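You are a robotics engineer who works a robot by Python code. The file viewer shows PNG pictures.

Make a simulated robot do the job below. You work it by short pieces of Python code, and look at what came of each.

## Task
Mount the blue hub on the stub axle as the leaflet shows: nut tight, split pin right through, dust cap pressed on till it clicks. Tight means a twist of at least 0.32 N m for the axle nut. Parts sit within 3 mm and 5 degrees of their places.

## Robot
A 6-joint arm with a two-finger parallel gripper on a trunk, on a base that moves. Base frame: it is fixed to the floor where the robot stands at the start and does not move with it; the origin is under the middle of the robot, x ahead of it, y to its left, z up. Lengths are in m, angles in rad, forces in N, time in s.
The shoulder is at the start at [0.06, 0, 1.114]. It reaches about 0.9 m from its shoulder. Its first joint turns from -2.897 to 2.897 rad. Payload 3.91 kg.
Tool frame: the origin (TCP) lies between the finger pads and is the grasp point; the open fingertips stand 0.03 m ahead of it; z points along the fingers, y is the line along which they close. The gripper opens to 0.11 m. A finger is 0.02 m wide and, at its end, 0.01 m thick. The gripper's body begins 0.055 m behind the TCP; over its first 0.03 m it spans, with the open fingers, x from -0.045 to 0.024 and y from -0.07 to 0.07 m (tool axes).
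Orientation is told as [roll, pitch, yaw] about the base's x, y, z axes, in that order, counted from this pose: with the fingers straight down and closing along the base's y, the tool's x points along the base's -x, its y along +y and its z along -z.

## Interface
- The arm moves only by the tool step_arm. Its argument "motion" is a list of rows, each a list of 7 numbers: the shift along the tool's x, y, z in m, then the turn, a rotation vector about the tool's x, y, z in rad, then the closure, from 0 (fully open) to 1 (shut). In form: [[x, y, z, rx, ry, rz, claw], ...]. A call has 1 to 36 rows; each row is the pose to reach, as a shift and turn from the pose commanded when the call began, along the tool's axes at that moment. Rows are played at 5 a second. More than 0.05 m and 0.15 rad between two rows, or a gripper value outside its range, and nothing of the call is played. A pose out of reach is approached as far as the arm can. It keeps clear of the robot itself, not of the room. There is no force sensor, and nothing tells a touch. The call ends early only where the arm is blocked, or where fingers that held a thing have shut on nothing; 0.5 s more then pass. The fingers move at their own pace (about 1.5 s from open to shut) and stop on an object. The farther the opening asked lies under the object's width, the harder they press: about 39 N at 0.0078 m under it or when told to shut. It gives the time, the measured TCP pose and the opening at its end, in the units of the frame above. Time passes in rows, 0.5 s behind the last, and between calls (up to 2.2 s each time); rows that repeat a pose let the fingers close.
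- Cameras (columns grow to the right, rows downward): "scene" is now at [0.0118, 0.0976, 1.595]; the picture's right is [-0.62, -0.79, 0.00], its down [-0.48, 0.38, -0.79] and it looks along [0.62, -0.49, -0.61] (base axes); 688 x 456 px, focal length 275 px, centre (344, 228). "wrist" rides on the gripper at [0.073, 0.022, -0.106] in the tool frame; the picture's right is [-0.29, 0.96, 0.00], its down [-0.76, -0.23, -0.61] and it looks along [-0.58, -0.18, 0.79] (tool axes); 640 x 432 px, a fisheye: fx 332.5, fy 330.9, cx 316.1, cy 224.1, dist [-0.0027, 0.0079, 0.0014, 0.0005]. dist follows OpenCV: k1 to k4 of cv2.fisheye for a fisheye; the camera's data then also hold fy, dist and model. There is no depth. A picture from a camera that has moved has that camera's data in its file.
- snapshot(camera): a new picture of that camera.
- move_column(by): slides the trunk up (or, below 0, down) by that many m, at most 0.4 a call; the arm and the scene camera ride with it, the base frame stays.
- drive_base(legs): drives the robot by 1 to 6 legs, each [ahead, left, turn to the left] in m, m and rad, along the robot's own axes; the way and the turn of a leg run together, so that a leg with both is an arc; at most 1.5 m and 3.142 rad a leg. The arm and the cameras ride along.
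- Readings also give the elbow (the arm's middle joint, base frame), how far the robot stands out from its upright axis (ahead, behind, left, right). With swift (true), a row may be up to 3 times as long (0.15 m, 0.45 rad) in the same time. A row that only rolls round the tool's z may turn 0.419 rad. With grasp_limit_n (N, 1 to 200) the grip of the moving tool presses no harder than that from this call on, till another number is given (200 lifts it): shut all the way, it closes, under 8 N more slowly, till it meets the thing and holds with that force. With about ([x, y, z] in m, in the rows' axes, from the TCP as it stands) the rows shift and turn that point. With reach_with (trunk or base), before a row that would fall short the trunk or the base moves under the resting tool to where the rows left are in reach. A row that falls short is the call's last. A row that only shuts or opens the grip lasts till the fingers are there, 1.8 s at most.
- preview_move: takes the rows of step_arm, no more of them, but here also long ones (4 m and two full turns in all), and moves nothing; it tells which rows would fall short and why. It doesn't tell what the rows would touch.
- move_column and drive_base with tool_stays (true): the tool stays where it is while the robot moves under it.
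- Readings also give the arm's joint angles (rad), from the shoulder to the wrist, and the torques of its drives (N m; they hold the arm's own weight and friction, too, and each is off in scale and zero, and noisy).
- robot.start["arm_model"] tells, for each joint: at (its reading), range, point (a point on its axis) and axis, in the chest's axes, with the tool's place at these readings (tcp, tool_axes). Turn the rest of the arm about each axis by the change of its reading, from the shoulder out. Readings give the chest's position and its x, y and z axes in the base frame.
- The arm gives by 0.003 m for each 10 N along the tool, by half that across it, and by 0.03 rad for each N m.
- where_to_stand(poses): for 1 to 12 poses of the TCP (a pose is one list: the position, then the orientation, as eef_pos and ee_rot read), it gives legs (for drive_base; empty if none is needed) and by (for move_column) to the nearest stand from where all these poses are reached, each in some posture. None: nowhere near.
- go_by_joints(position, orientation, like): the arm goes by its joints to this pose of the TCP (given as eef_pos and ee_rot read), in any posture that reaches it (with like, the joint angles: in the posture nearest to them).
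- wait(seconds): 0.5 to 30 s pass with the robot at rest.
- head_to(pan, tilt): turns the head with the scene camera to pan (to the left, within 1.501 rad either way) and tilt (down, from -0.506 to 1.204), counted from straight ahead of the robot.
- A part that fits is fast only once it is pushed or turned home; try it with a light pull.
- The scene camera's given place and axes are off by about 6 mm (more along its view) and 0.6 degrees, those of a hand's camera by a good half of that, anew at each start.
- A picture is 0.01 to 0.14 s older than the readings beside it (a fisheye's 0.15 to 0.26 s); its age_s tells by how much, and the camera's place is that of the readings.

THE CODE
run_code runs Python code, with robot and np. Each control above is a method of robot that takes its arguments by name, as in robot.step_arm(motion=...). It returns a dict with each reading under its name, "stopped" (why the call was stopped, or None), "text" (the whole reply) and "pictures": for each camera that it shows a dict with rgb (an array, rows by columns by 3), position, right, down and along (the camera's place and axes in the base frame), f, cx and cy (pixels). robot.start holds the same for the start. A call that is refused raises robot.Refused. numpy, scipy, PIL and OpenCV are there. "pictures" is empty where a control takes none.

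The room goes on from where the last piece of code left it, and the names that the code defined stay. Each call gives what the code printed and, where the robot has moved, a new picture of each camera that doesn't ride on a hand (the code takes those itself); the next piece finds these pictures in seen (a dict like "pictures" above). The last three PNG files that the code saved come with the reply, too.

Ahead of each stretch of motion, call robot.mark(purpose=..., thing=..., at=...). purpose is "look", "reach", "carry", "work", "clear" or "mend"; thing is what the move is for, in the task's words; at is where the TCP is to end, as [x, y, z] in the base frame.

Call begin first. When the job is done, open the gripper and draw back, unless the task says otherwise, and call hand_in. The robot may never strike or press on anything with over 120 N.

Request:
begin()

```text
The code runs in /workdir/runs/start0.
t: 0.0
eef_pos: [0.2838, 0.1984, 1.2711]
ee_rot: [0.001, 0.0, 0.0]
opening: 0.11
joint angles: [-0.723, -0.026, 0.0, 1.513, 0.0, 1.653, 0.723]
joint torques: [0.23, -5.91, 0.29, -7.26, 0.05, 0.04, 0.01]
elbow: [0.0298, -0.0263, 1.4807]
trunk travel left (down, up): [-0.554, 0.036]
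robot x, y, heading: [0.0022, 0.0022, 0.002]
stands out: [0.338, 0.296, 0.296, 0.296]
chest position: [0.0003, 0.0018, 1.1148]
chest axes: [[1.0, 0.0, 0.0], [0.0, 1.0, -0.0007], [0.0, 0.0007, 1.0]]
head pan, tilt: [-0.665, 0.654]
at 0 s; pictures: scene
```

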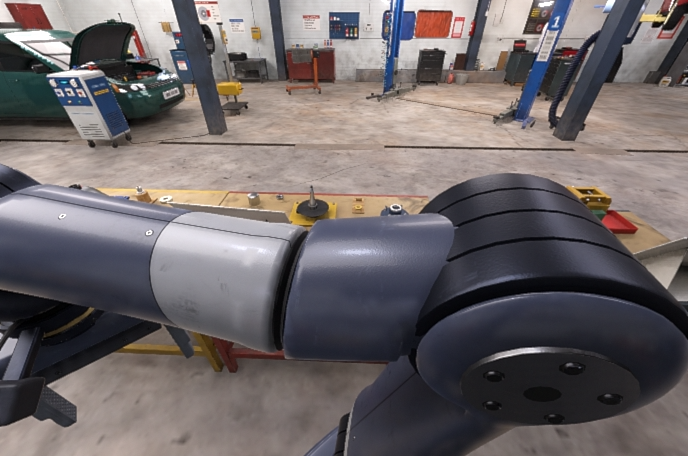

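```python
from PIL import Image
import json
print({k:v for k,v in robot.start.items() if k not in('pictures',)})
def save(p,name,scale=1,crop=None):
    im=Image.fromarray(p['rgb'])
    if crop: im=im.crop(crop)
    if scale!=1: im=im.resize((int(im.width*scale),int(im.height*scale)),Image.LANCZOS)
    im.save(name)
s=robot.snapshot(camera='scene'); w=robot.snapshot(camera='wrist')
for c,r in(('scene',s),('wrist',w)):
    print({k:v for k,v in r['pictures'][c].items() if k!='rgb'})
save(s['pictures']['scene'],'s.png',2)
save(w['pictures']['wrist'],'w.png',2)
```

```text
{'stopped': None, 'text': 't: 0.0\neef_pos: [0.2838, 0.1984, 1.2711]\nee_rot: [0.001, 0.0, 0.0]\nopening: 0.11\njoint angles: [-0.723, -0.026, 0.0, 1.513, 0.0, 1.653, 0.723]\njoint torques: [0.23, -5.91, 0.29, -7.26, 0.05, 0.04, 0.01]\nelbow: [0.0298, -0.0263, 1.4807]\ntrunk travel left (down, up): [-0.554, 0.036]\nrobot x, y, heading: [0.0022, 0.0022, 0.002]\nstands out: [0.338, 0.296, 0.296, 0.296]\nchest position: [0.0003, 0.0018, 1.1148]\nchest axes: [[1.0, 0.0, 0.0], [0.0, 1.0, -0.0007], [0.0, 0.0007, 1.0]]\nhead pan, tilt: [-0.665, 0.654]', 't': 0.0, 'eef_pos': [0.2838, 0.1984, 1.2711], 'ee_rot': [0.001, 0.0, 0.0], 'opening': 0.11, 'joint angles': [-0.723, -0.026, 0.0, 1.513, 0.0, 1.653, 0.723], 'joint torques': [0.23, -5.91, 0.29, -7.26, 0.05, 0.04, 0.01], 'elbow': [0.0298, -0.0263, 1.4807], 'trunk travel left (down, up)': [-0.554, 0.036], 'robot x, y, heading': [0.0022, 0.0022, 0.002], 'stands out': [0.338, 0.296, 0.296, 0.296], 'chest position': [0.0003, 0.0018, 1.1148], 'chest axes': [[1.0, 0.0, 0.0], [0.0, 1.0, -0.0007], [0.0, 0.0007, 1.0]], 'head pan, tilt': [-0.665, 0.654], 'arm_model': {'at': [-0.72257, -0.02566, 0.0, 1.51355, 0.0, 1.6537, 0.72292], 'range': [[-2.86234, 2.86234], [-1.46608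, 2.05949], [0.0, 0.0], [0.03491, 2.6529], [-2.86234, 2.86234], [-2.00713, 2.00713], [-3.00197, 3.00197]], 'point': [[0.06, -0.0007, -0.1655], [0.06, -0.0008, 0.0002], [0.0579, -0.0027, 0.1093], [0.0305, -0.027, 0.3633], [0.1127, 0.0455, 0.3423], [0.2835, 0.1961, 0.3613], [0.2835, 0.1961, 0.2913]], 'axis': [[0.0, 0.0007, -1.0], [-0.6614, 0.7501, 0.0005], [0.0, 0.0, 0.0], [-0.6614, 0.7501, 0.0005], [0.7475, 0.659, 0.0832], [-0.6614, 0.7501, 0.0005], [0.0001, 0.0007, -1.0]], 'slides': [False, False, False, False, False, False, False], 'tcp': [0.2835, 0.1962, 0.1563], 'tool_axes': [[-1.0, 0.0002, -0.0001], [0.0002, 1.0, 0.0007], [0.0001, 0.0007, -1.0]]}}
{'position': array([0.0118, 0.0976, 1.595 ]), 'right': array([-6.168e-01, -7.871e-01,  5.000e-04]), 'down': array([-0.4795,  0.3752, -0.7933]), 'along': array([ 0.6242, -0.4896, -0.6088]), 'f': 274.6, 'cx': 344.0, 'cy': 228.0, 'age_s': 0.039}
{'position': array([0.2104, 0.2186, 1.3774]), 'right': array([ 0.2894,  0.9572, -0.0015]), 'down': array([ 0.76  , -0.2289,  0.6084]), 'along': array([ 0.582 , -0.1772, -0.7937]), 'f': 332.5, 'cx': 316.1, 'cy': 224.1, 'fy': 330.9, 'dist': array([-0.0027,  0.0079,  0.0014,  0.0005]), 'model': 'fisheye', 'age_s': 0.189}
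at 0 s; pictures: s.png, w.png
```

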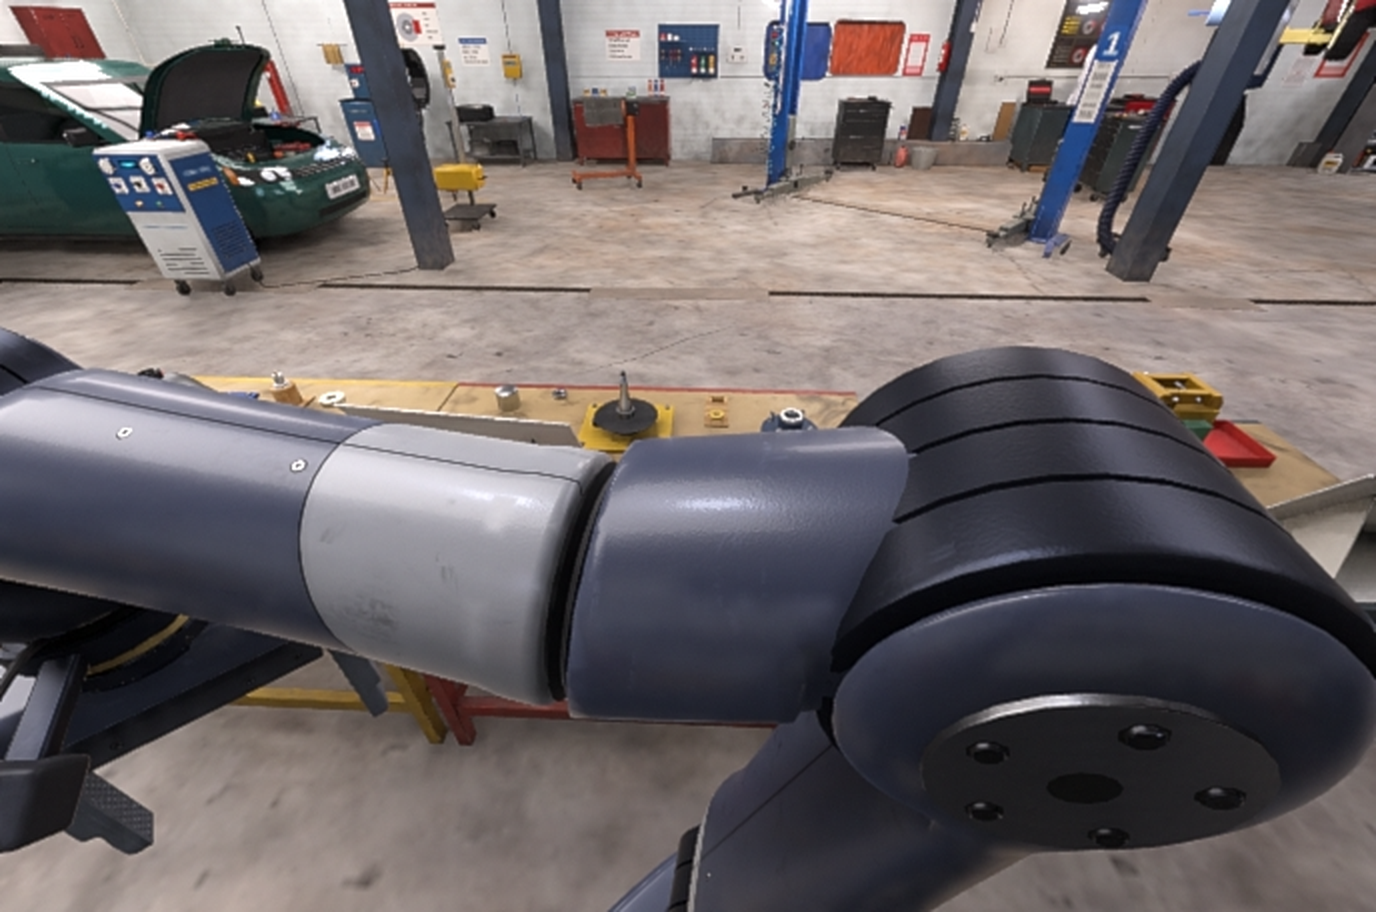

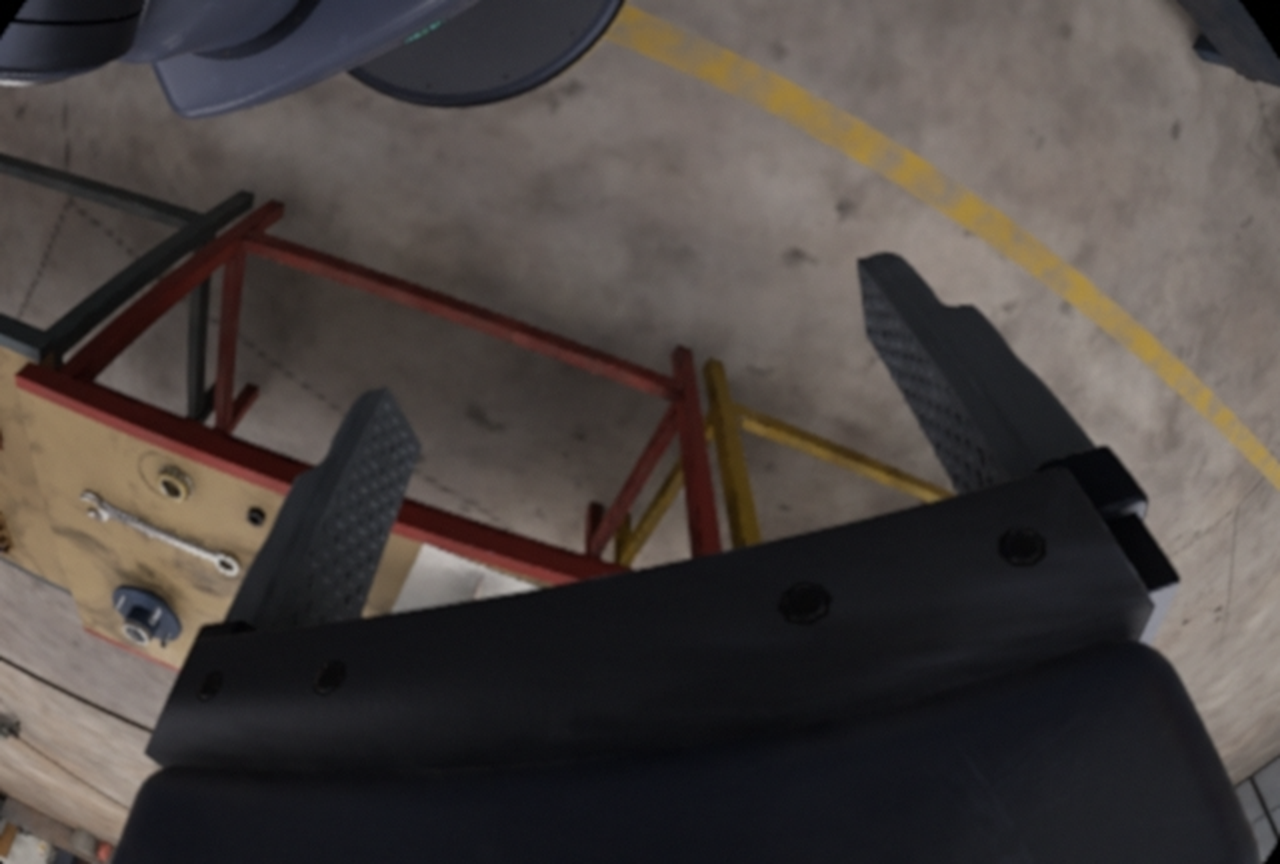

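```python
import cv2
from scipy.spatial.transform import Rotation as Rot
np.set_printoptions(precision=4,suppress=True,linewidth=160)
def axes(p):
    M=np.array([p['right'],p['down'],p['along']],float).T
    u,_,vt=np.linalg.svd(M); return u@vt
def ray(p,u,v):
    if p.get('model')=='fisheye':
        K=np.array([[p['f'],0,p['cx']],[0,p['fy'],p['cy']],[0,0,1.]])
        x=(u-p['cx'])/p['f']; y=(v-p['cy'])/p['fy']; td=np.hypot(x,y); th=td; k=p['dist']
        for i in range(20):
            th=td/(1+k[0]*th**2+k[1]*th**4+k[2]*th**6+k[3]*th**8)
        d=np.array([np.sin(th)*x/max(td,1e-9),np.sin(th)*y/max(td,1e-9),np.cos(th)])
    else:
        d=np.array([(u-p['cx'])/p['f'],(v-p['cy'])/p['f'],1.]); d/=np.linalg.norm(d)
    return np.array(p['position'],float),axes(p)@d
def onz(p,u,v,z):
    o,d=ray(p,u,v); return o+d*(z-o[2])/d[2]
def proj(p,X):
    X=np.atleast_2d(X); c=(X-np.array(p['position']))@axes(p)
    if p.get('model')=='fisheye':
        r=np.hypot(c[:,0],c[:,1]); th=np.arctan2(r,c[:,2]); k=p['dist']
        td=th*(1+k[0]*th**2+k[1]*th**4+k[2]*th**6+k[3]*th**8)
        out=np.c_[p['cx']+p['f']*td*c[:,0]/np.maximum(r,1e-9),p['cy']+p['fy']*td*c[:,1]/np.maximum(r,1e-9)]
    else:
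        out=np.c_[p['cx']+p['f']*c[:,0]/c[:,2],p['cy']+p['f']*c[:,1]/c[:,2]]
    return out if len(out)>1 else out[0]
def tri(obs):
    A=np.zeros((3,3));b=np.zeros(3)
    for p,u,v in obs:
        o,d=ray(p,u,v); M=np.eye(3)-np.outer(d,d); A+=M;b+=M@o
    X=np.linalg.solve(A,b)
    return X,[np.round(proj(p,X)-[u,v],1) for p,u,v in obs]
S0=s['pictures']['scene'];W0=w['pictures']['wrist']
print('leg red L',onz(S0,466/2,742/2,0),onz(W0,683/2,352/2,0))
print('leg red R',onz(W0,277/2,207/2,0))
print('hub',tri([(S0,791/2,413/2),(W0,136/2,633/2)]))
for z in (0.75,0.8,0.85,0.9):
    print(z,onz(W0,20/2,378/2,z),onz(W0,400/2,530/2,z),onz(W0,570/2,585/2,z), onz(S0,458/2,384/2,z),onz(S0,855/2,394/2,z),onz(S0,625/2,425/2,z))
save(S0,'s.png',5,(130,160,430,250))
save(W0,'w.png',4,(0,160,320,360))
```

```text
leg red L [0.9853 0.135  0.    ] [0.9791 0.1097 0.    ]
leg red R [ 0.3131 -0.6675  0.    ]
hub (array([ 0.6746, -0.7165,  0.9234]), [array([0.6, 1.2]), array([0.3, 1.9])])
0.75 [ 0.2726 -0.7739  0.75  ] [ 0.715 -0.271  0.75 ] [ 0.8837 -0.0797  0.75  ] [ 1.5935 -0.2523  0.75  ] [ 0.8107 -1.1579  0.75  ] [ 1.0934 -0.5322  0.75  ]
0.8 [ 0.2676 -0.6948  0.8   ] [ 0.6748 -0.2319  0.8   ] [ 0.8301 -0.0559  0.8   ] [ 1.5    -0.2316  0.8   ] [ 0.7634 -1.0836  0.8   ] [ 1.0294 -0.495   0.8   ]
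0.85 [ 0.2627 -0.6157  0.85  ] [ 0.6346 -0.1929  0.85  ] [ 0.7764 -0.0322  0.85  ] [ 1.4064 -0.2109  0.85  ] [ 0.7162 -1.0093  0.85  ] [ 0.9654 -0.4577  0.85  ]
0.9 [ 0.2577 -0.5366  0.9   ] [ 0.5944 -0.1539  0.9   ] [ 0.7228 -0.0084  0.9   ] [ 1.3128 -0.1902  0.9   ] [ 0.6689 -0.935   0.9   ] [ 0.9014 -0.4204  0.9   ]
at 0 s; pictures: s.png, w.png
```

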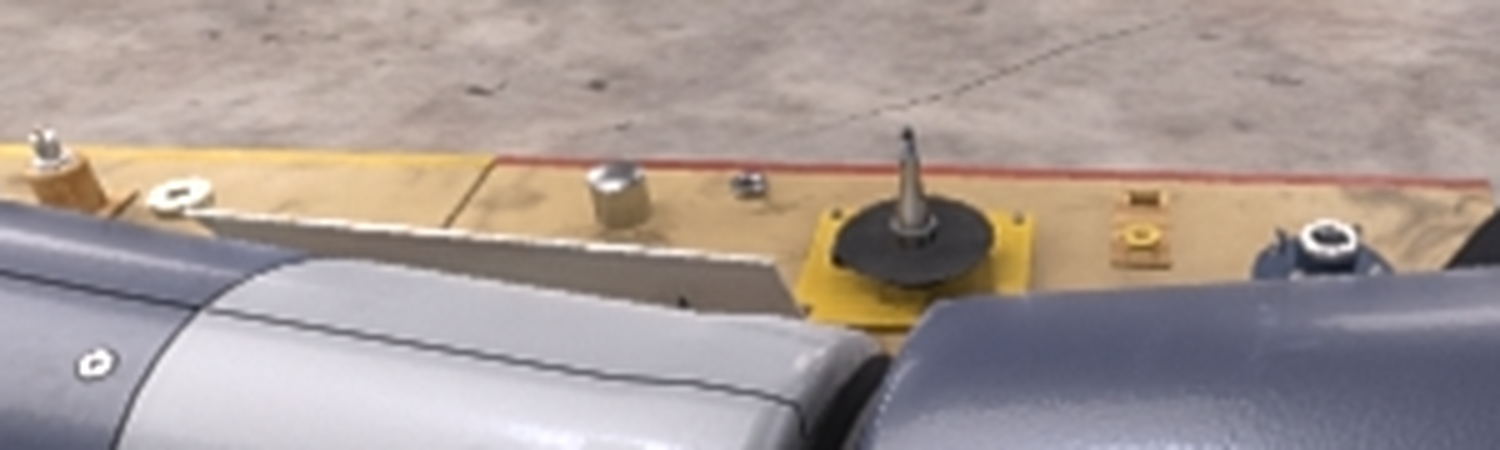

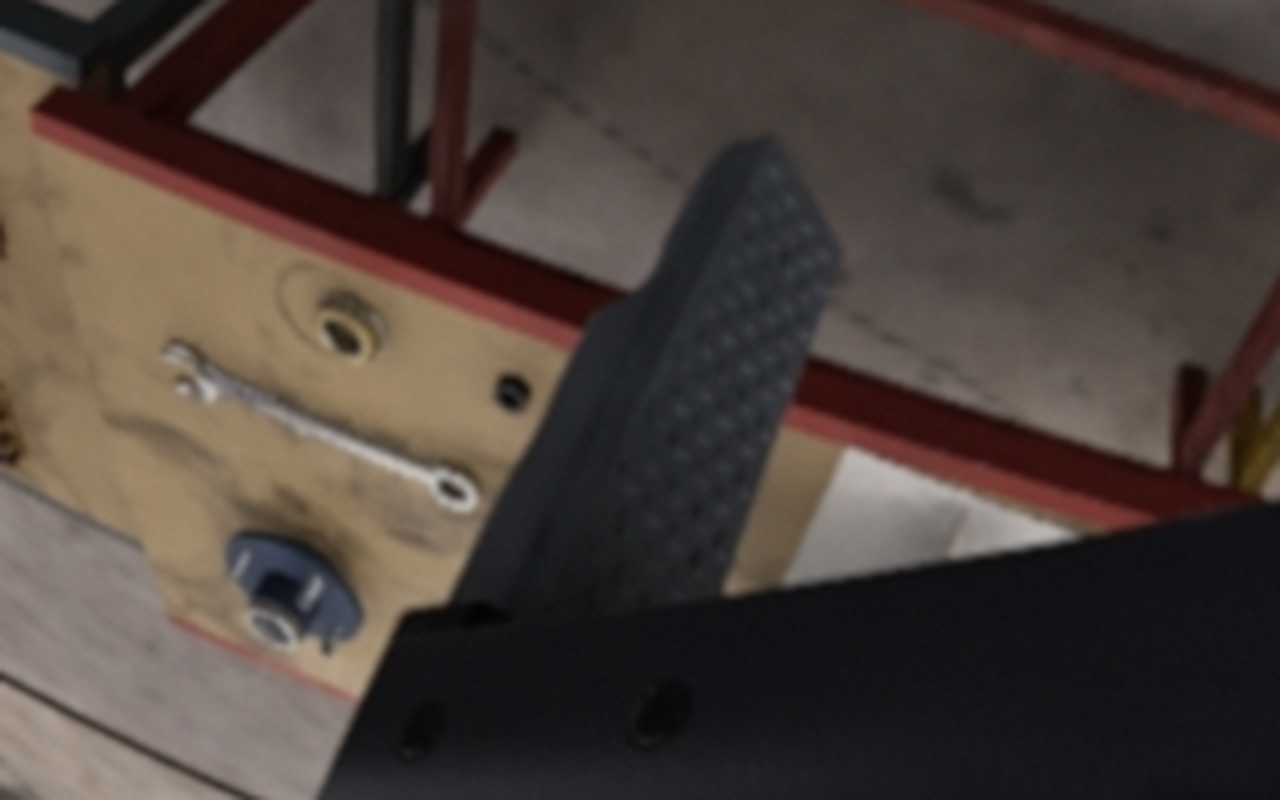

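```python
H=-0.72
N=np.array([np.cos(H),np.sin(H),0]);L=np.array([-np.sin(H),np.cos(H),0])
tgt=0.2*N+0.15*L
th=H-0.002
V=np.array([[np.sin(th),-(1-np.cos(th))],[1-np.cos(th),np.sin(th)]])/th
leg=np.linalg.solve(V,tgt[:2]-[0.002,0.002]);print(tgt,leg)
e=tgt+0.2838*N+0.1984*L
robot.mark(purpose='reach',thing='workbench with the stub axle',at=[float(e[0]),float(e[1]),1.27])
r=robot.drive_base(legs=[[float(leg[0]),float(leg[1]),th]])
print(r['text'])
W1=robot.snapshot(camera='wrist')['pictures']['wrist'];save(W1,'w.png',2)
```

```text
[ 0.2493 -0.0191  0.    ] [0.2441 0.0691]
t: 2.5
eef_pos: [0.5869, -0.0639, 1.2699]
ee_rot: [0.0, -0.001, -0.733]
opening: 0.11
joint angles: [-0.724, -0.024, 0.0, 1.513, 0.0, 1.655, 0.724]
joint torques: [-0.09, -6.24, 0.21, -6.98, -0.02, -0.05, 0.04]
elbow: [0.2527, -0.061, 1.4763]
trunk travel left (down, up): [-0.554, 0.036]
robot x, y, heading: [0.2424, -0.0232, -0.736]
stands out: [0.338, 0.296, 0.296, 0.296]
chest position: [0.2445, -0.0203, 1.1136]
chest axes: [[0.7421, -0.6703, 0.0002], [0.6703, 0.7421, -0.0006], [0.0003, 0.0006, 1.0]]
head pan, tilt: [-0.665, 0.654]
at 2 s; pictures: scene, w.png
```

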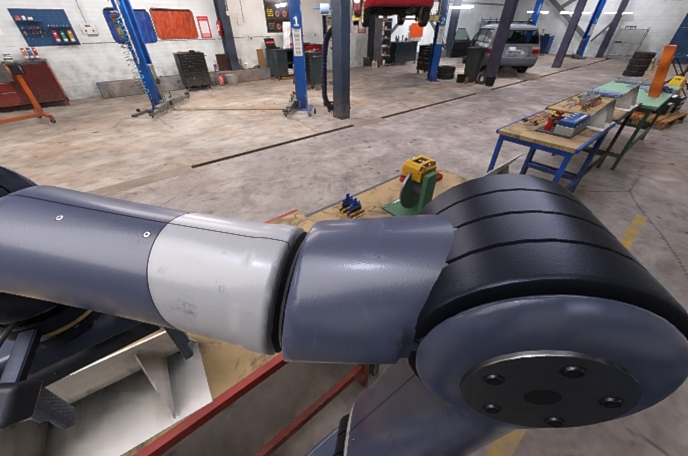

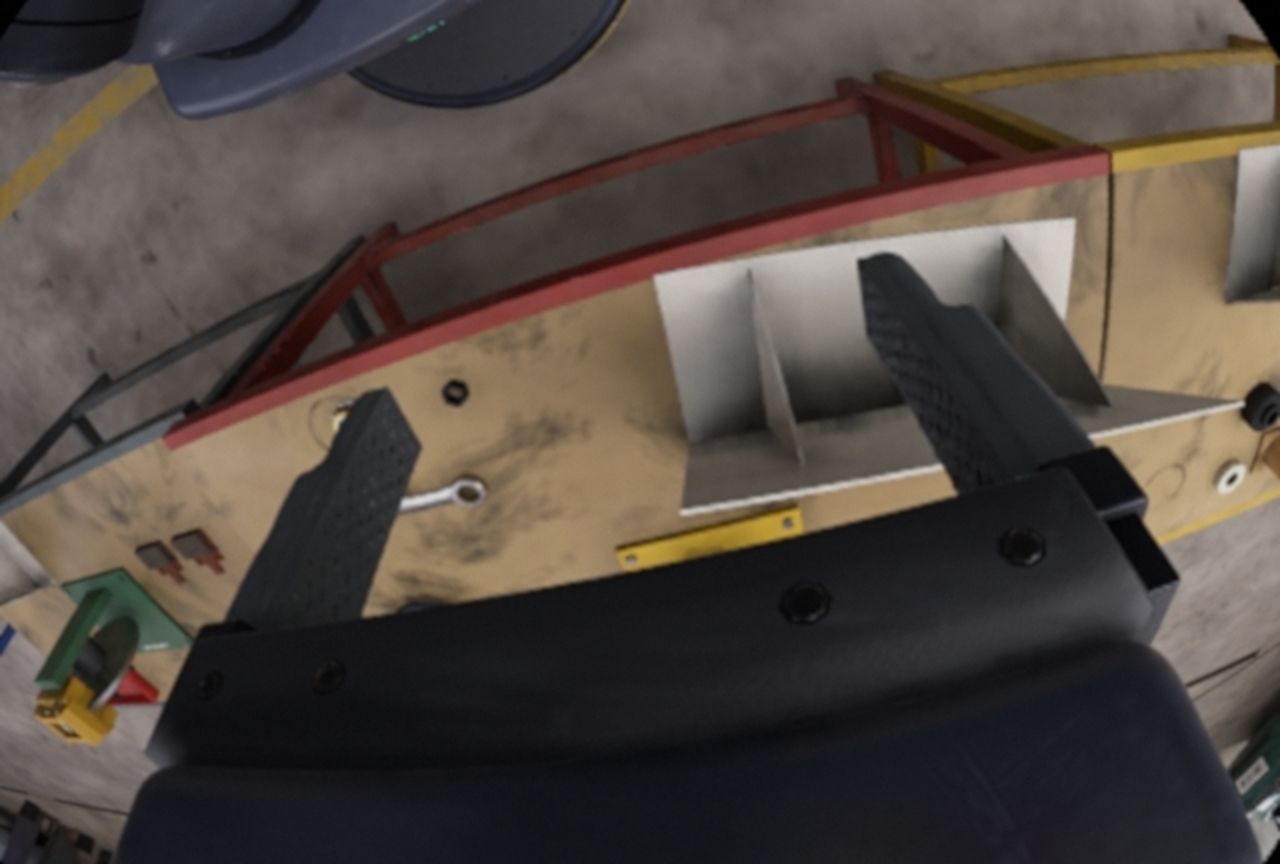

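```python
S1=robot.snapshot(camera='scene')['pictures']['scene']
def nl(X): return np.array([X@N,X@L,X[2]])
X,e=tri([(W0,18/2,381/2),(W1,167/2,447/2)]);print('corner R',X,nl(X),e)
X,e=tri([(W0,256/2,516/2),(W1,455/2,392/2)]);print('black nut',X,nl(X),e)
X,e=tri([(W0,226/2,565/2),(W1,467/2,492/2)]);print('ring',X,nl(X),e)
save(S1,'s.png',5,(400,30,688,260))
save(S0,'s0.png',6,(540,160,688,340))
```

```text
corner R [ 0.2668 -0.6581  0.8283] [ 0.6345 -0.3189  0.8283] [array([ 0.2, -0.1]), array([-0.1,  0.1])]
black nut [ 0.575  -0.3884  0.8351] [0.6884 0.0872 0.8351] [array([ 1.1, -0.1]), array([-1.2,  0.9])]
ring [ 0.6349 -0.4965  0.8448] [0.8047 0.0454 0.8448] [array([ 1. , -0.2]), array([-1. ,  0.9])]
at 2 s; pictures: s.png, s0.png
```

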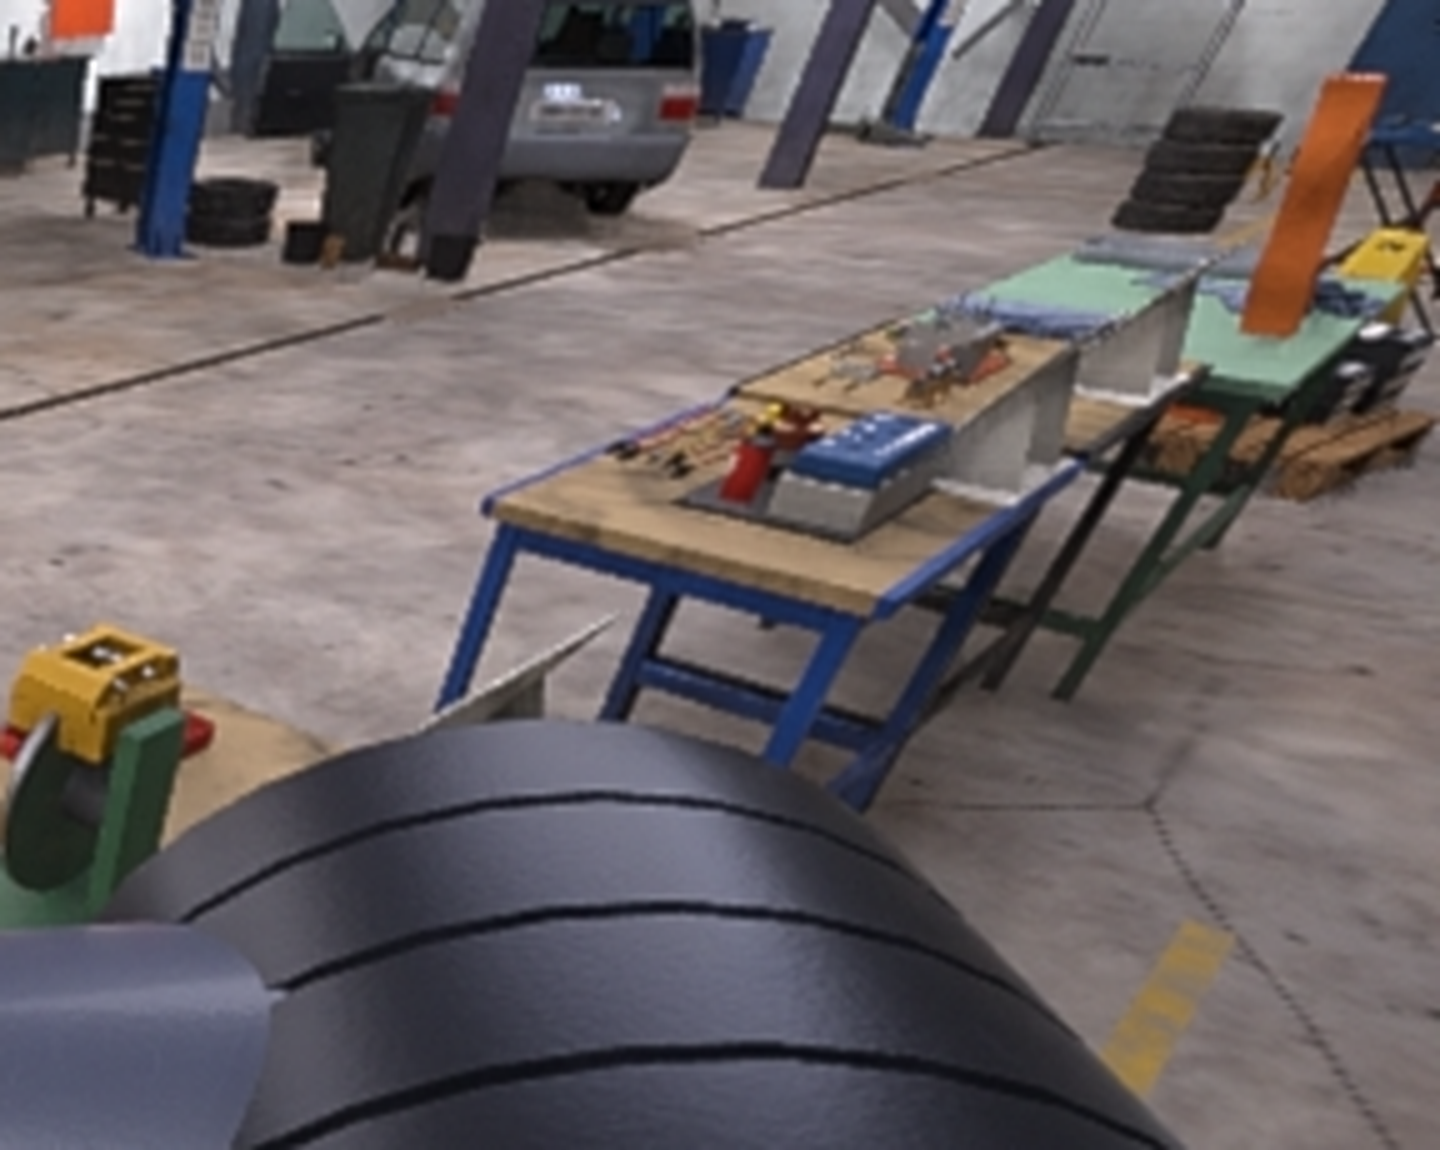

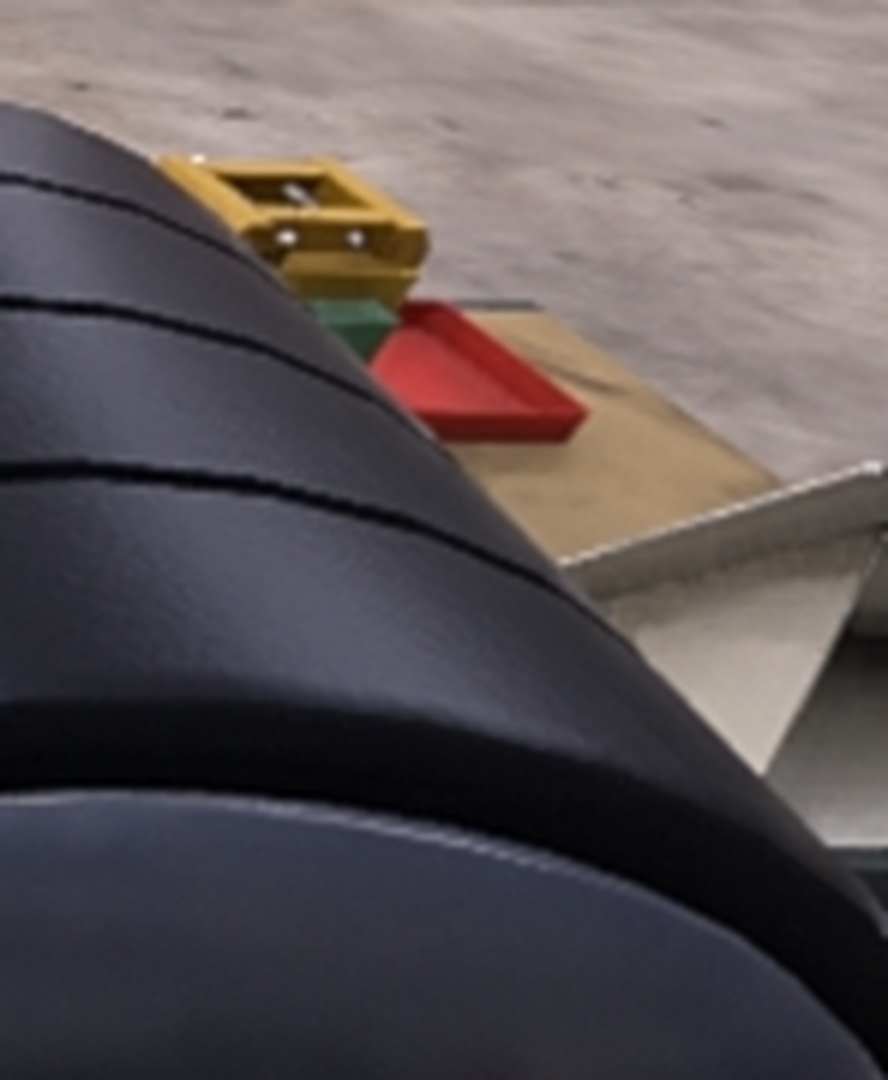

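```python
for z in (0.78,0.83,0.88):
    print(z,'blue',nl(onz(S1,400+487/5,30+500/5,z)),nl(onz(S1,400+885/5,30+600/5,z)),nl(onz(S1,400+1080/5,30+460/5,z)))
    print('  grey far corner',nl(onz(S0,540+535/6,160+302/6,z)),nl(onz(S0,540+780/6,160+482/6,z)),nl(onz(S1,400+335/5,30+747/5,z)))
print('blue leg',nl(onz(S1,400+992/5,30+688/5,0)))
print('red',nl(onz(S0,229,192,0.83)),nl(onz(S0,427.5,197,0.83)),nl(onz(W1,1110/2,160/2,0.83)),nl(onz(W1,167/2,440/2,0.83)))
robot.mark(purpose='look',thing='way round the benches',at=r['eef_pos'])
r=robot.head_to(pan=0.9,tilt=0.6)
```

```text
0.78 blue [ 1.301  -2.4373  0.78  ] [ 0.6758 -2.4545  0.78  ] [ 0.6901 -3.5809  0.78  ]
  grey far corner [ 1.2442 -1.3685  0.78  ] [ 0.9957 -1.3662  0.78  ] [ 0.9411 -1.3503  0.78  ]
0.83 blue [ 1.2341 -2.2729  0.83  ] [ 0.6473 -2.2891  0.83  ] [ 0.6606 -3.3463  0.83  ]
  grey far corner [ 1.1645 -1.2796  0.83  ] [ 0.9312 -1.2774  0.83  ] [ 0.8963 -1.2525  0.83  ]
0.88 blue [ 1.1672 -2.1085  0.88  ] [ 0.6187 -2.1236  0.88  ] [ 0.6312 -3.1117  0.88  ]
  grey far corner [ 1.0847 -1.1906  0.88  ] [ 0.8668 -1.1886  0.88  ] [ 0.8515 -1.1548  0.88  ]
blue leg [ 0.7226 -4.5503  0.    ]
red [1.23   0.7872 0.83  ] [ 1.2377 -0.2965  0.83  ] [0.619  0.7722 0.83  ] [ 0.6249 -0.3074  0.83  ]
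at 4 s; pictures: scene
```

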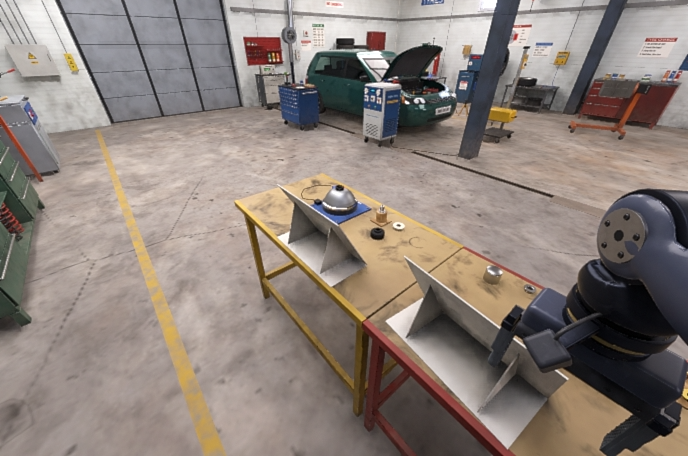

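```python
S2=seen['scene'];print({k:v for k,v in S2.items() if k!='rgb'})
for uv in[(235,202),(324,173),(463,246),(364,322),(505,450)]: print(uv,nl(onz(S2,*uv,0.83)))
print('leg',nl(onz(S2,266,298,0)),nl(onz(S2,358,415,0)),nl(onz(S2,369,429,0)))
for nm,uv in[('pillar',(468,158)),('ac',(380,147)),('green cab',(22,325)),('green2',(40,210))]: print(nm,nl(onz(S2,*uv,0)))
for nm,uv in[('pillar',(217,135)),('pillar2',(566,141))]: print(nm,nl(onz(S0,*uv,0)))
print('cap',[nl(x) if i==0 else x for i,x in enumerate(tri([(S0,130+616/5,160+180/5),(S2,494,270)]))])
print('board top L',[nl(x) if i==0 else x for i,x in enumerate(tri([(S0,130+187/5,160+210/5),(S2,405,257),(W1,1245/2,403/2)]))])
print('board top R',[nl(x) if i==0 else x for i,x in enumerate(tri([(S0,130+772/5,160+260/5),(S2,568,379),(W1,682/2,513/2)]))])
```

```text
{'position': array([0.3949, 0.1487, 1.6001]), 'right': array([ 0.1645, -0.9864,  0.0005]), 'down': array([-0.5568, -0.0932, -0.8254]), 'along': array([ 0.8142,  0.1355, -0.5645]), 'f': 274.6, 'cx': 344.0, 'cy': 228.0, 'age_s': 0.019}
(235, 202) [0.5935 1.8464 0.83  ]
(324, 173) [1.2365 1.8621 0.83  ]
(463, 246) [1.2384 0.7902 0.83  ]
(364, 322) [0.6142 0.7749 0.83  ]
(505, 450) [0.629  0.3185 0.83  ]
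leg [0.6362 1.832  0.    ] [0.652  0.8107 0.    ] [0.6532 0.7296 0.    ]
pillar [4.5544 2.4714 0.    ]
ac [3.8358 3.7854 0.    ]
green cab [-0.7557  2.6635  0.    ]
green2 [-0.7743  4.6572 -0.    ]
pillar [4.5009 2.503  0.    ]
pillar2 [ 4.5429 -3.282   0.    ]
cap [array([1.1403, 0.6132, 0.867 ]), [array([ 0.4, -0.5]), array([-0.8,  0.4])]]
board top L [array([0.7133, 0.7274, 1.0907]), [array([1.2, 0. ]), array([-0.3, -0.5]), array([ 1. , -1.1])]]
board top R [array([0.6692, 0.3128, 1.0975]), [array([ 0.3, -0.6]), array([0.2, 1.4]), array([ 1.8, -0.7])]]
at 4 s; pictures: none, as the robot has not moved
```

```python
def wrap(a): return (a+np.pi)%(2*np.pi)-np.pi
def legs_to(start,wps):
    x,y,h=start;out=[]
    for (n_,l_,dh) in wps:
        P=n_*N+l_*L; h2=H+dh; th=wrap(h2-h)
        d=np.array([[np.cos(h),np.sin(h)],[-np.sin(h),np.cos(h)]])@(P[:2]-[x,y])
        if abs(th)>1e-6:
            V=np.array([[np.sin(th),-(1-np.cos(th))],[1-np.cos(th),np.sin(th)]])/th; d=np.linalg.solve(V,d)
        out.append([float(d[0]),float(d[1]),float(th)]); x,y,h=P[0],P[1],h2
    return out
lg=legs_to(r['robot x, y, heading'],[(0.10,1.635,0),(0.92,2.45,-np.pi/2),(1.75,1.635,-np.pi)])
print(lg)
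e=(1.66-0.284)*N+(0.3-0.2)*L
robot.mark(purpose='reach',thing='working side of the bench with the stub axle',at=[float(e[0]),float(e[1]),1.27])
r=robot.drive_base(legs=lg);print(r['text']);print(nl(np.array(r['robot x, y, heading'])))
```

```text
[[-0.10940767025106023, 1.4917202710842372, 0.016000000000000014], [0.003926990816987419, 1.2841259971548282, -1.5707963267948963], [-0.011780972450960634, 1.2919799787888027, -1.5707963267948966]]
t: 23.8
eef_pos: [1.9742, 0.1528, 1.2695]
ee_rot: [-0.001, -0.001, 2.347]
opening: 0.11
joint angles: [-0.723, -0.026, 0.0, 1.513, 0.0, 1.655, 0.724]
joint torques: [0.12, -6.06, 0.21, -7.24, 0.02, 0.03, 0.03]
elbow: [2.3116, 0.1274, 1.4795]
trunk travel left (down, up): [-0.554, 0.036]
robot x, y, heading: [2.3153, 0.0904, 2.348]
stands out: [0.338, 0.296, 0.296, 0.296]
chest position: [2.3138, 0.087, 1.1142]
chest axes: [[-0.701, 0.7132, 0.0], [-0.7132, -0.701, -0.0012], [-0.0009, -0.0009, 1.0]]
head pan, tilt: [0.899, 0.599]
cut short: leg 2, 3
[1.681  1.5946 2.348 ]
at 24 s; pictures: scene
```

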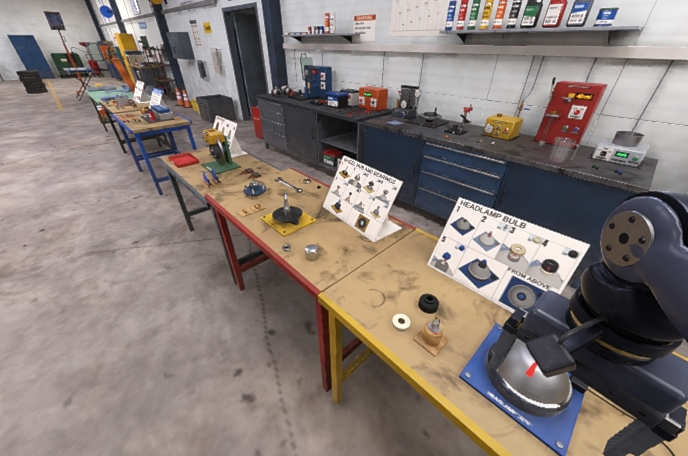

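```python
S3=seen['scene'];print(r['stopped'])
save(S3,'s.png',6,(200,140,420,300))
```

```text
None
at 24 s; pictures: s.png
```

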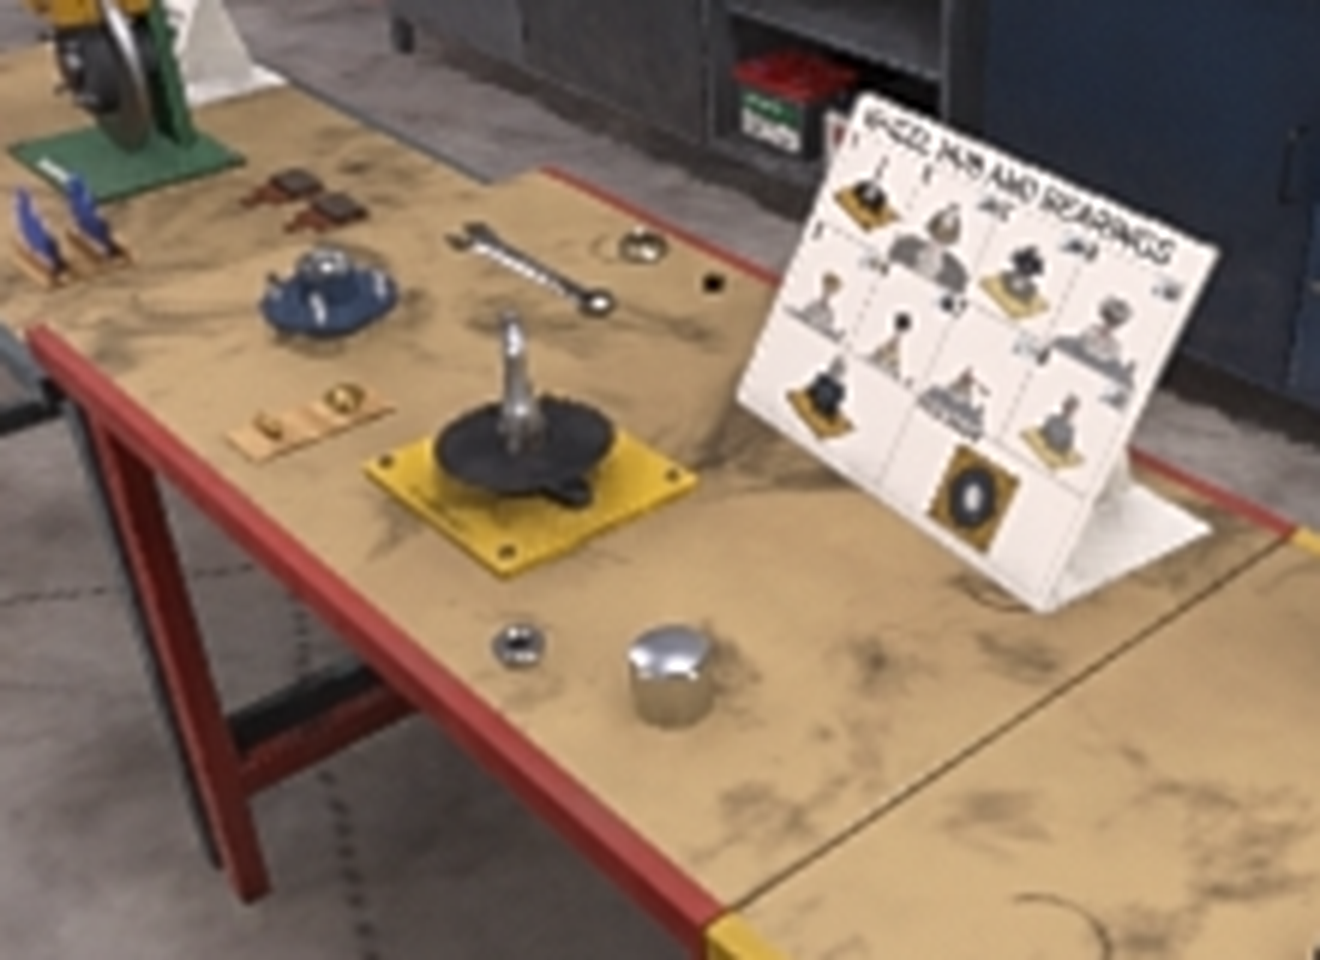

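```python
def c3(u,v): return (200+u/6,140+v/6)
P={}
for nm,uv,z in[('inner',(642,245),0.84),('nut',(714,283),0.837),('hub',(326,262),0.89),('washer',(346,398),0.845),('pin',(270,425),0.845),('outer',(519,642),0.84),('cap',(669,652),0.867),('ring',(596,301),0.84),('plateF',(506,572),0.835),('plateL',(363,467),0.835),('plateR',(699,478),0.835),('lfBL',(738,400),0.83),('lfBR',(1043,610),0.83),('cornerFL',(30,333),0.83),('cornerFR',(706,926),0.83)]:
    P[nm]=onz(S3,*c3(*uv),z);print(nm,P[nm],nl(P[nm]))
X,e=tri([(S3,*c3(510,315)),(S0,130+908/5,160+130/5)]);print('axle top',X,nl(X),e)
X,e=tri([(S3,*c3(326,260)),(S0,130+1330/5,160+236/5)]);print('hub top',X,nl(X),e)
X,e=tri([(S3,*c3(862,93)),(S0,130+772/5,160+260/5),(S2,568,379)]);print('lf TL',X,nl(X),e)
X,e=tri([(S3,*c3(1218,250)),(S0,130+187/5,160+210/5),(S2,405,257)]);print('lf TR',X,nl(X),e)
def W_(n_,l_,z): return n_*N+l_*L+np.array([0,0,z])
YAW=H+np.pi
for nm in('inner','nut'):
    q=robot.where_to_stand(poses=[list(map(float,P[nm]+[0,0,0.025]))+[0,0,YAW]]);print(q['text'])
q=robot.where_to_stand(poses=[list(map(float,P[nm]+[0,0,0.025]))+[0,0,YAW] for nm in('inner','nut','hub','plateF')]);print(q['text'])
```

```text
inner [ 0.5321 -0.4864  0.84  ] [ 0.7207 -0.0148  0.84  ]
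nut [ 0.6101 -0.3927  0.837 ] [0.7176 0.107  0.837 ]
hub [ 0.7119 -0.7638  0.89  ] [ 1.0389 -0.1048  0.89  ]
washer [ 0.8975 -0.6817  0.845 ] [1.1243 0.0792 0.845 ]
pin [ 0.9513 -0.7316  0.845 ] [1.1976 0.0772 0.845 ]
outer [ 1.2255 -0.4269  0.84  ] [1.2028 0.4871 0.84  ]
cap [ 1.2583 -0.3053  0.867 ] [1.1473 0.6002 0.867 ]
ring [ 0.6701 -0.5039  0.84  ] [0.836 0.063 0.84 ]
plateF [ 1.1336 -0.4641  0.835 ] [1.1582 0.3986 0.835 ]
plateL [ 0.9952 -0.6316  0.835 ] [1.1647 0.1814 0.835 ]
plateR [ 0.9816 -0.3381  0.835 ] [0.9609 0.393  0.835 ]
lfBL [ 0.8371 -0.329   0.83  ] [0.8463 0.3047 0.83  ]
lfBR [ 1.1316 -0.0407  0.83  ] [0.8776 0.7155 0.83  ]
cornerFL [ 0.7805 -1.0549  0.83  ] [ 1.2824 -0.2785  0.83  ]
cornerFR [ 1.4737 -0.2405  0.83  ] [1.2665 0.7909 0.83  ]
axle top [ 0.9858 -0.4809  0.9817] [1.0582 0.2885 0.9817] [array([0.9, 0.7]), array([ 0.7, -0.9])]
hub top [ 0.7115 -0.7623  0.8904] [ 1.0376 -0.1039  0.8904] [array([0.3, 0.3]), array([ 0.3, -0.4])]
lf TL [ 0.723  -0.2178  1.085 ] [0.6872 0.313  1.085 ] [array([1.3, 0.5]), array([ 2. , -0.5]), array([ 0.3, -1.5])]
lf TR [1.0208 0.0747 1.087 ] [0.7182 0.7292 1.087 ] [array([ 1.2, -0.1]), array([1.9, 0.2]), array([ 0.1, -0.5])]
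legs: None
by: None
legs: [[0.225, 1.2, 0.0], [0.0, 0.0, 0.262]]
by: 0.0
legs: None
by: None
at 24 s; pictures: scene
```

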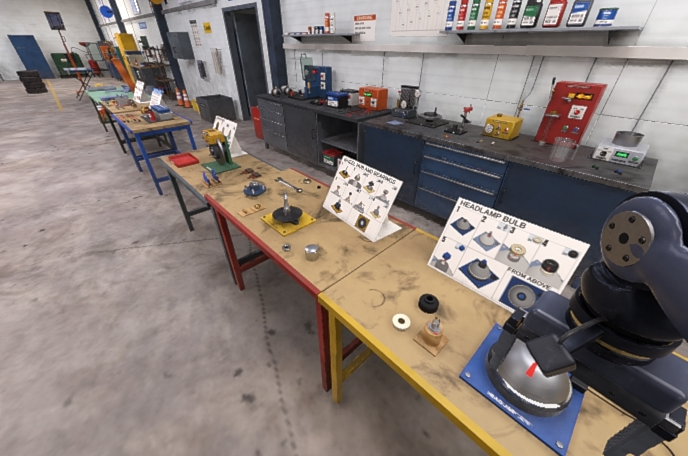

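```python
save(W0,'w.png',4,(0,0,340,100))
for uv in[(95,58),(80,32),(140,48),(180,33),(238,0),(0,42),(60,33)]:
    print(uv,[onz(W0,*uv,z)[:2] for z in(0.7,0.8,0.9,1.0)])
for uv in[(176,36),(235,53),(290,28),(312,0)]:
    print('base',uv,[round(float(np.hypot(*onz(W0,*uv,z)[:2])),3) for z in(0.1,0.2,0.3,0.4,0.5)])
Wx=robot.snapshot(camera='wrist')['pictures']['wrist'];save(Wx,'wx.png',2)
```

```text
(95, 58) [array([ 0.1123, -0.2712]), array([ 0.1268, -0.1989]), array([ 0.1413, -0.1266]), array([ 0.1557, -0.0543])]
(80, 32) [array([ 0.0366, -0.2796]), array([ 0.0623, -0.206 ]), array([ 0.0879, -0.1325]), array([ 0.1136, -0.0589])]
(140, 48) [array([ 0.1481, -0.1529]), array([ 0.1573, -0.0981]), array([ 0.1665, -0.0432]), array([0.1757, 0.0116])]
(180, 33) [array([ 0.1597, -0.0545]), array([ 0.1672, -0.0142]), array([0.1747, 0.0261]), array([0.1822, 0.0664])]
(238, 0) [array([0.1447, 0.0814]), array([0.1544, 0.1016]), array([0.1641, 0.1219]), array([0.1738, 0.1422])]
(0, 42) [array([-0.0949, -0.5395]), array([-0.0498, -0.4276]), array([-0.0048, -0.3157]), array([ 0.0403, -0.2037])]
(60, 33) [array([ 0.0065, -0.3345]), array([ 0.0366, -0.2529]), array([ 0.0667, -0.1712]), array([ 0.0968, -0.0896])]
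base (176, 36) [0.338, 0.302, 0.268, 0.237, 0.21]
base (235, 53) [0.304, 0.289, 0.276, 0.265, 0.257]
base (290, 28) [0.276, 0.277, 0.277, 0.278, 0.279]
base (312, 0) [0.276, 0.278, 0.28, 0.282, 0.284]
at 24 s; pictures: w.png, wx.png
```

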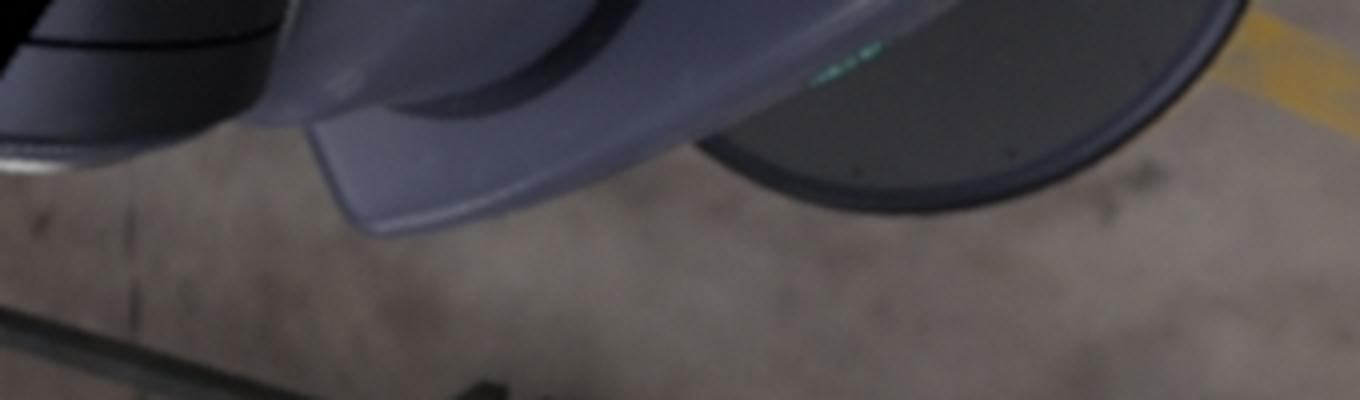

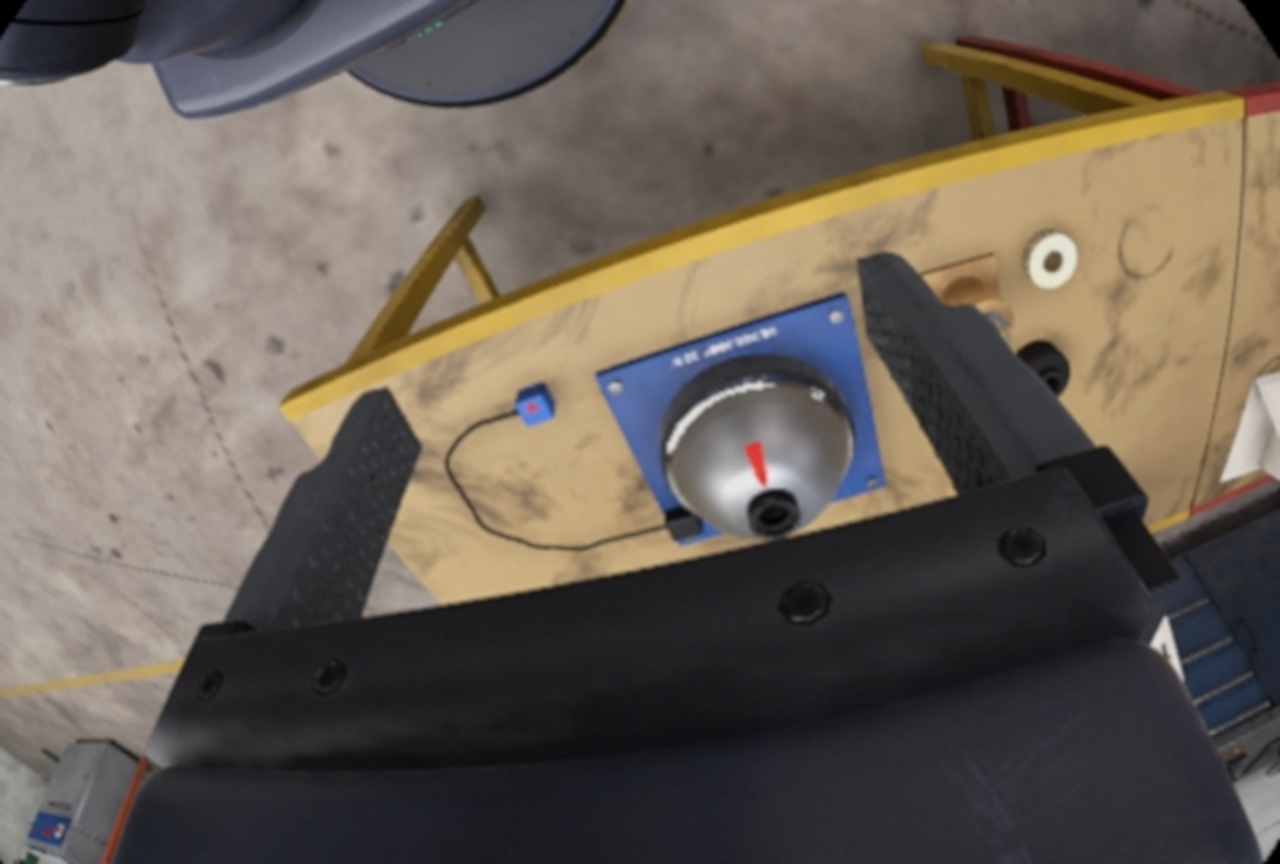

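```python
print('edge',nl(onz(Wx,282/2,404/2,0.83)),nl(onz(Wx,1243/2,97/2,0.83)))
X,e=tri([(Wx,1243/2,98/2),(S3,*c3(706,926)),(S0,229,192),(S2,463,246)]);print(nl(X),e)
lg=legs_to(r['robot x, y, heading'],[(1.64,0.32,np.pi)]);print(lg)
r=robot.drive_base(legs=lg);print(r['text']);print(nl(np.array(r['robot x, y, heading'])))
W4=robot.snapshot(camera='wrist')['pictures']['wrist'];save(W4,'w.png',2)
```

```text
edge [1.257  1.8728 0.83  ] [1.2641 0.797  0.83  ]
[1.2573 0.7926 0.8202] [array([-1.8,  1.3]), array([2.4, 0.8]), array([ 1.4, -1. ]), array([ 1.3, -0.2])]
[[-0.005873040732312566, 1.2755716385740237, 0.0735926535897935]]
t: 30.2
eef_pos: [1.1154, -0.8363, 1.2701]
ee_rot: [0.0, 0.0, 2.459]
opening: 0.11
joint angles: [-0.724, -0.026, 0.0, 1.513, 0.0, 1.655, 0.724]
joint torques: [-0.23, -5.39, 0.24, -7.57, 0.04, -0.05, 0.05]
elbow: [1.4533, -0.8219, 1.4802]
trunk travel left (down, up): [-0.554, 0.036]
robot x, y, heading: [1.4586, -0.8618, 2.466]
stands out: [0.338, 0.296, 0.296, 0.296]
chest position: [1.4585, -0.8608, 1.1139]
chest axes: [[-0.7769, 0.6296, 0.0], [-0.6296, -0.7769, -0.0007], [-0.0004, -0.0005, 1.0]]
head pan, tilt: [0.899, 0.599]
[1.6648 0.3139 2.466 ]
at 30 s; pictures: scene, w.png
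```

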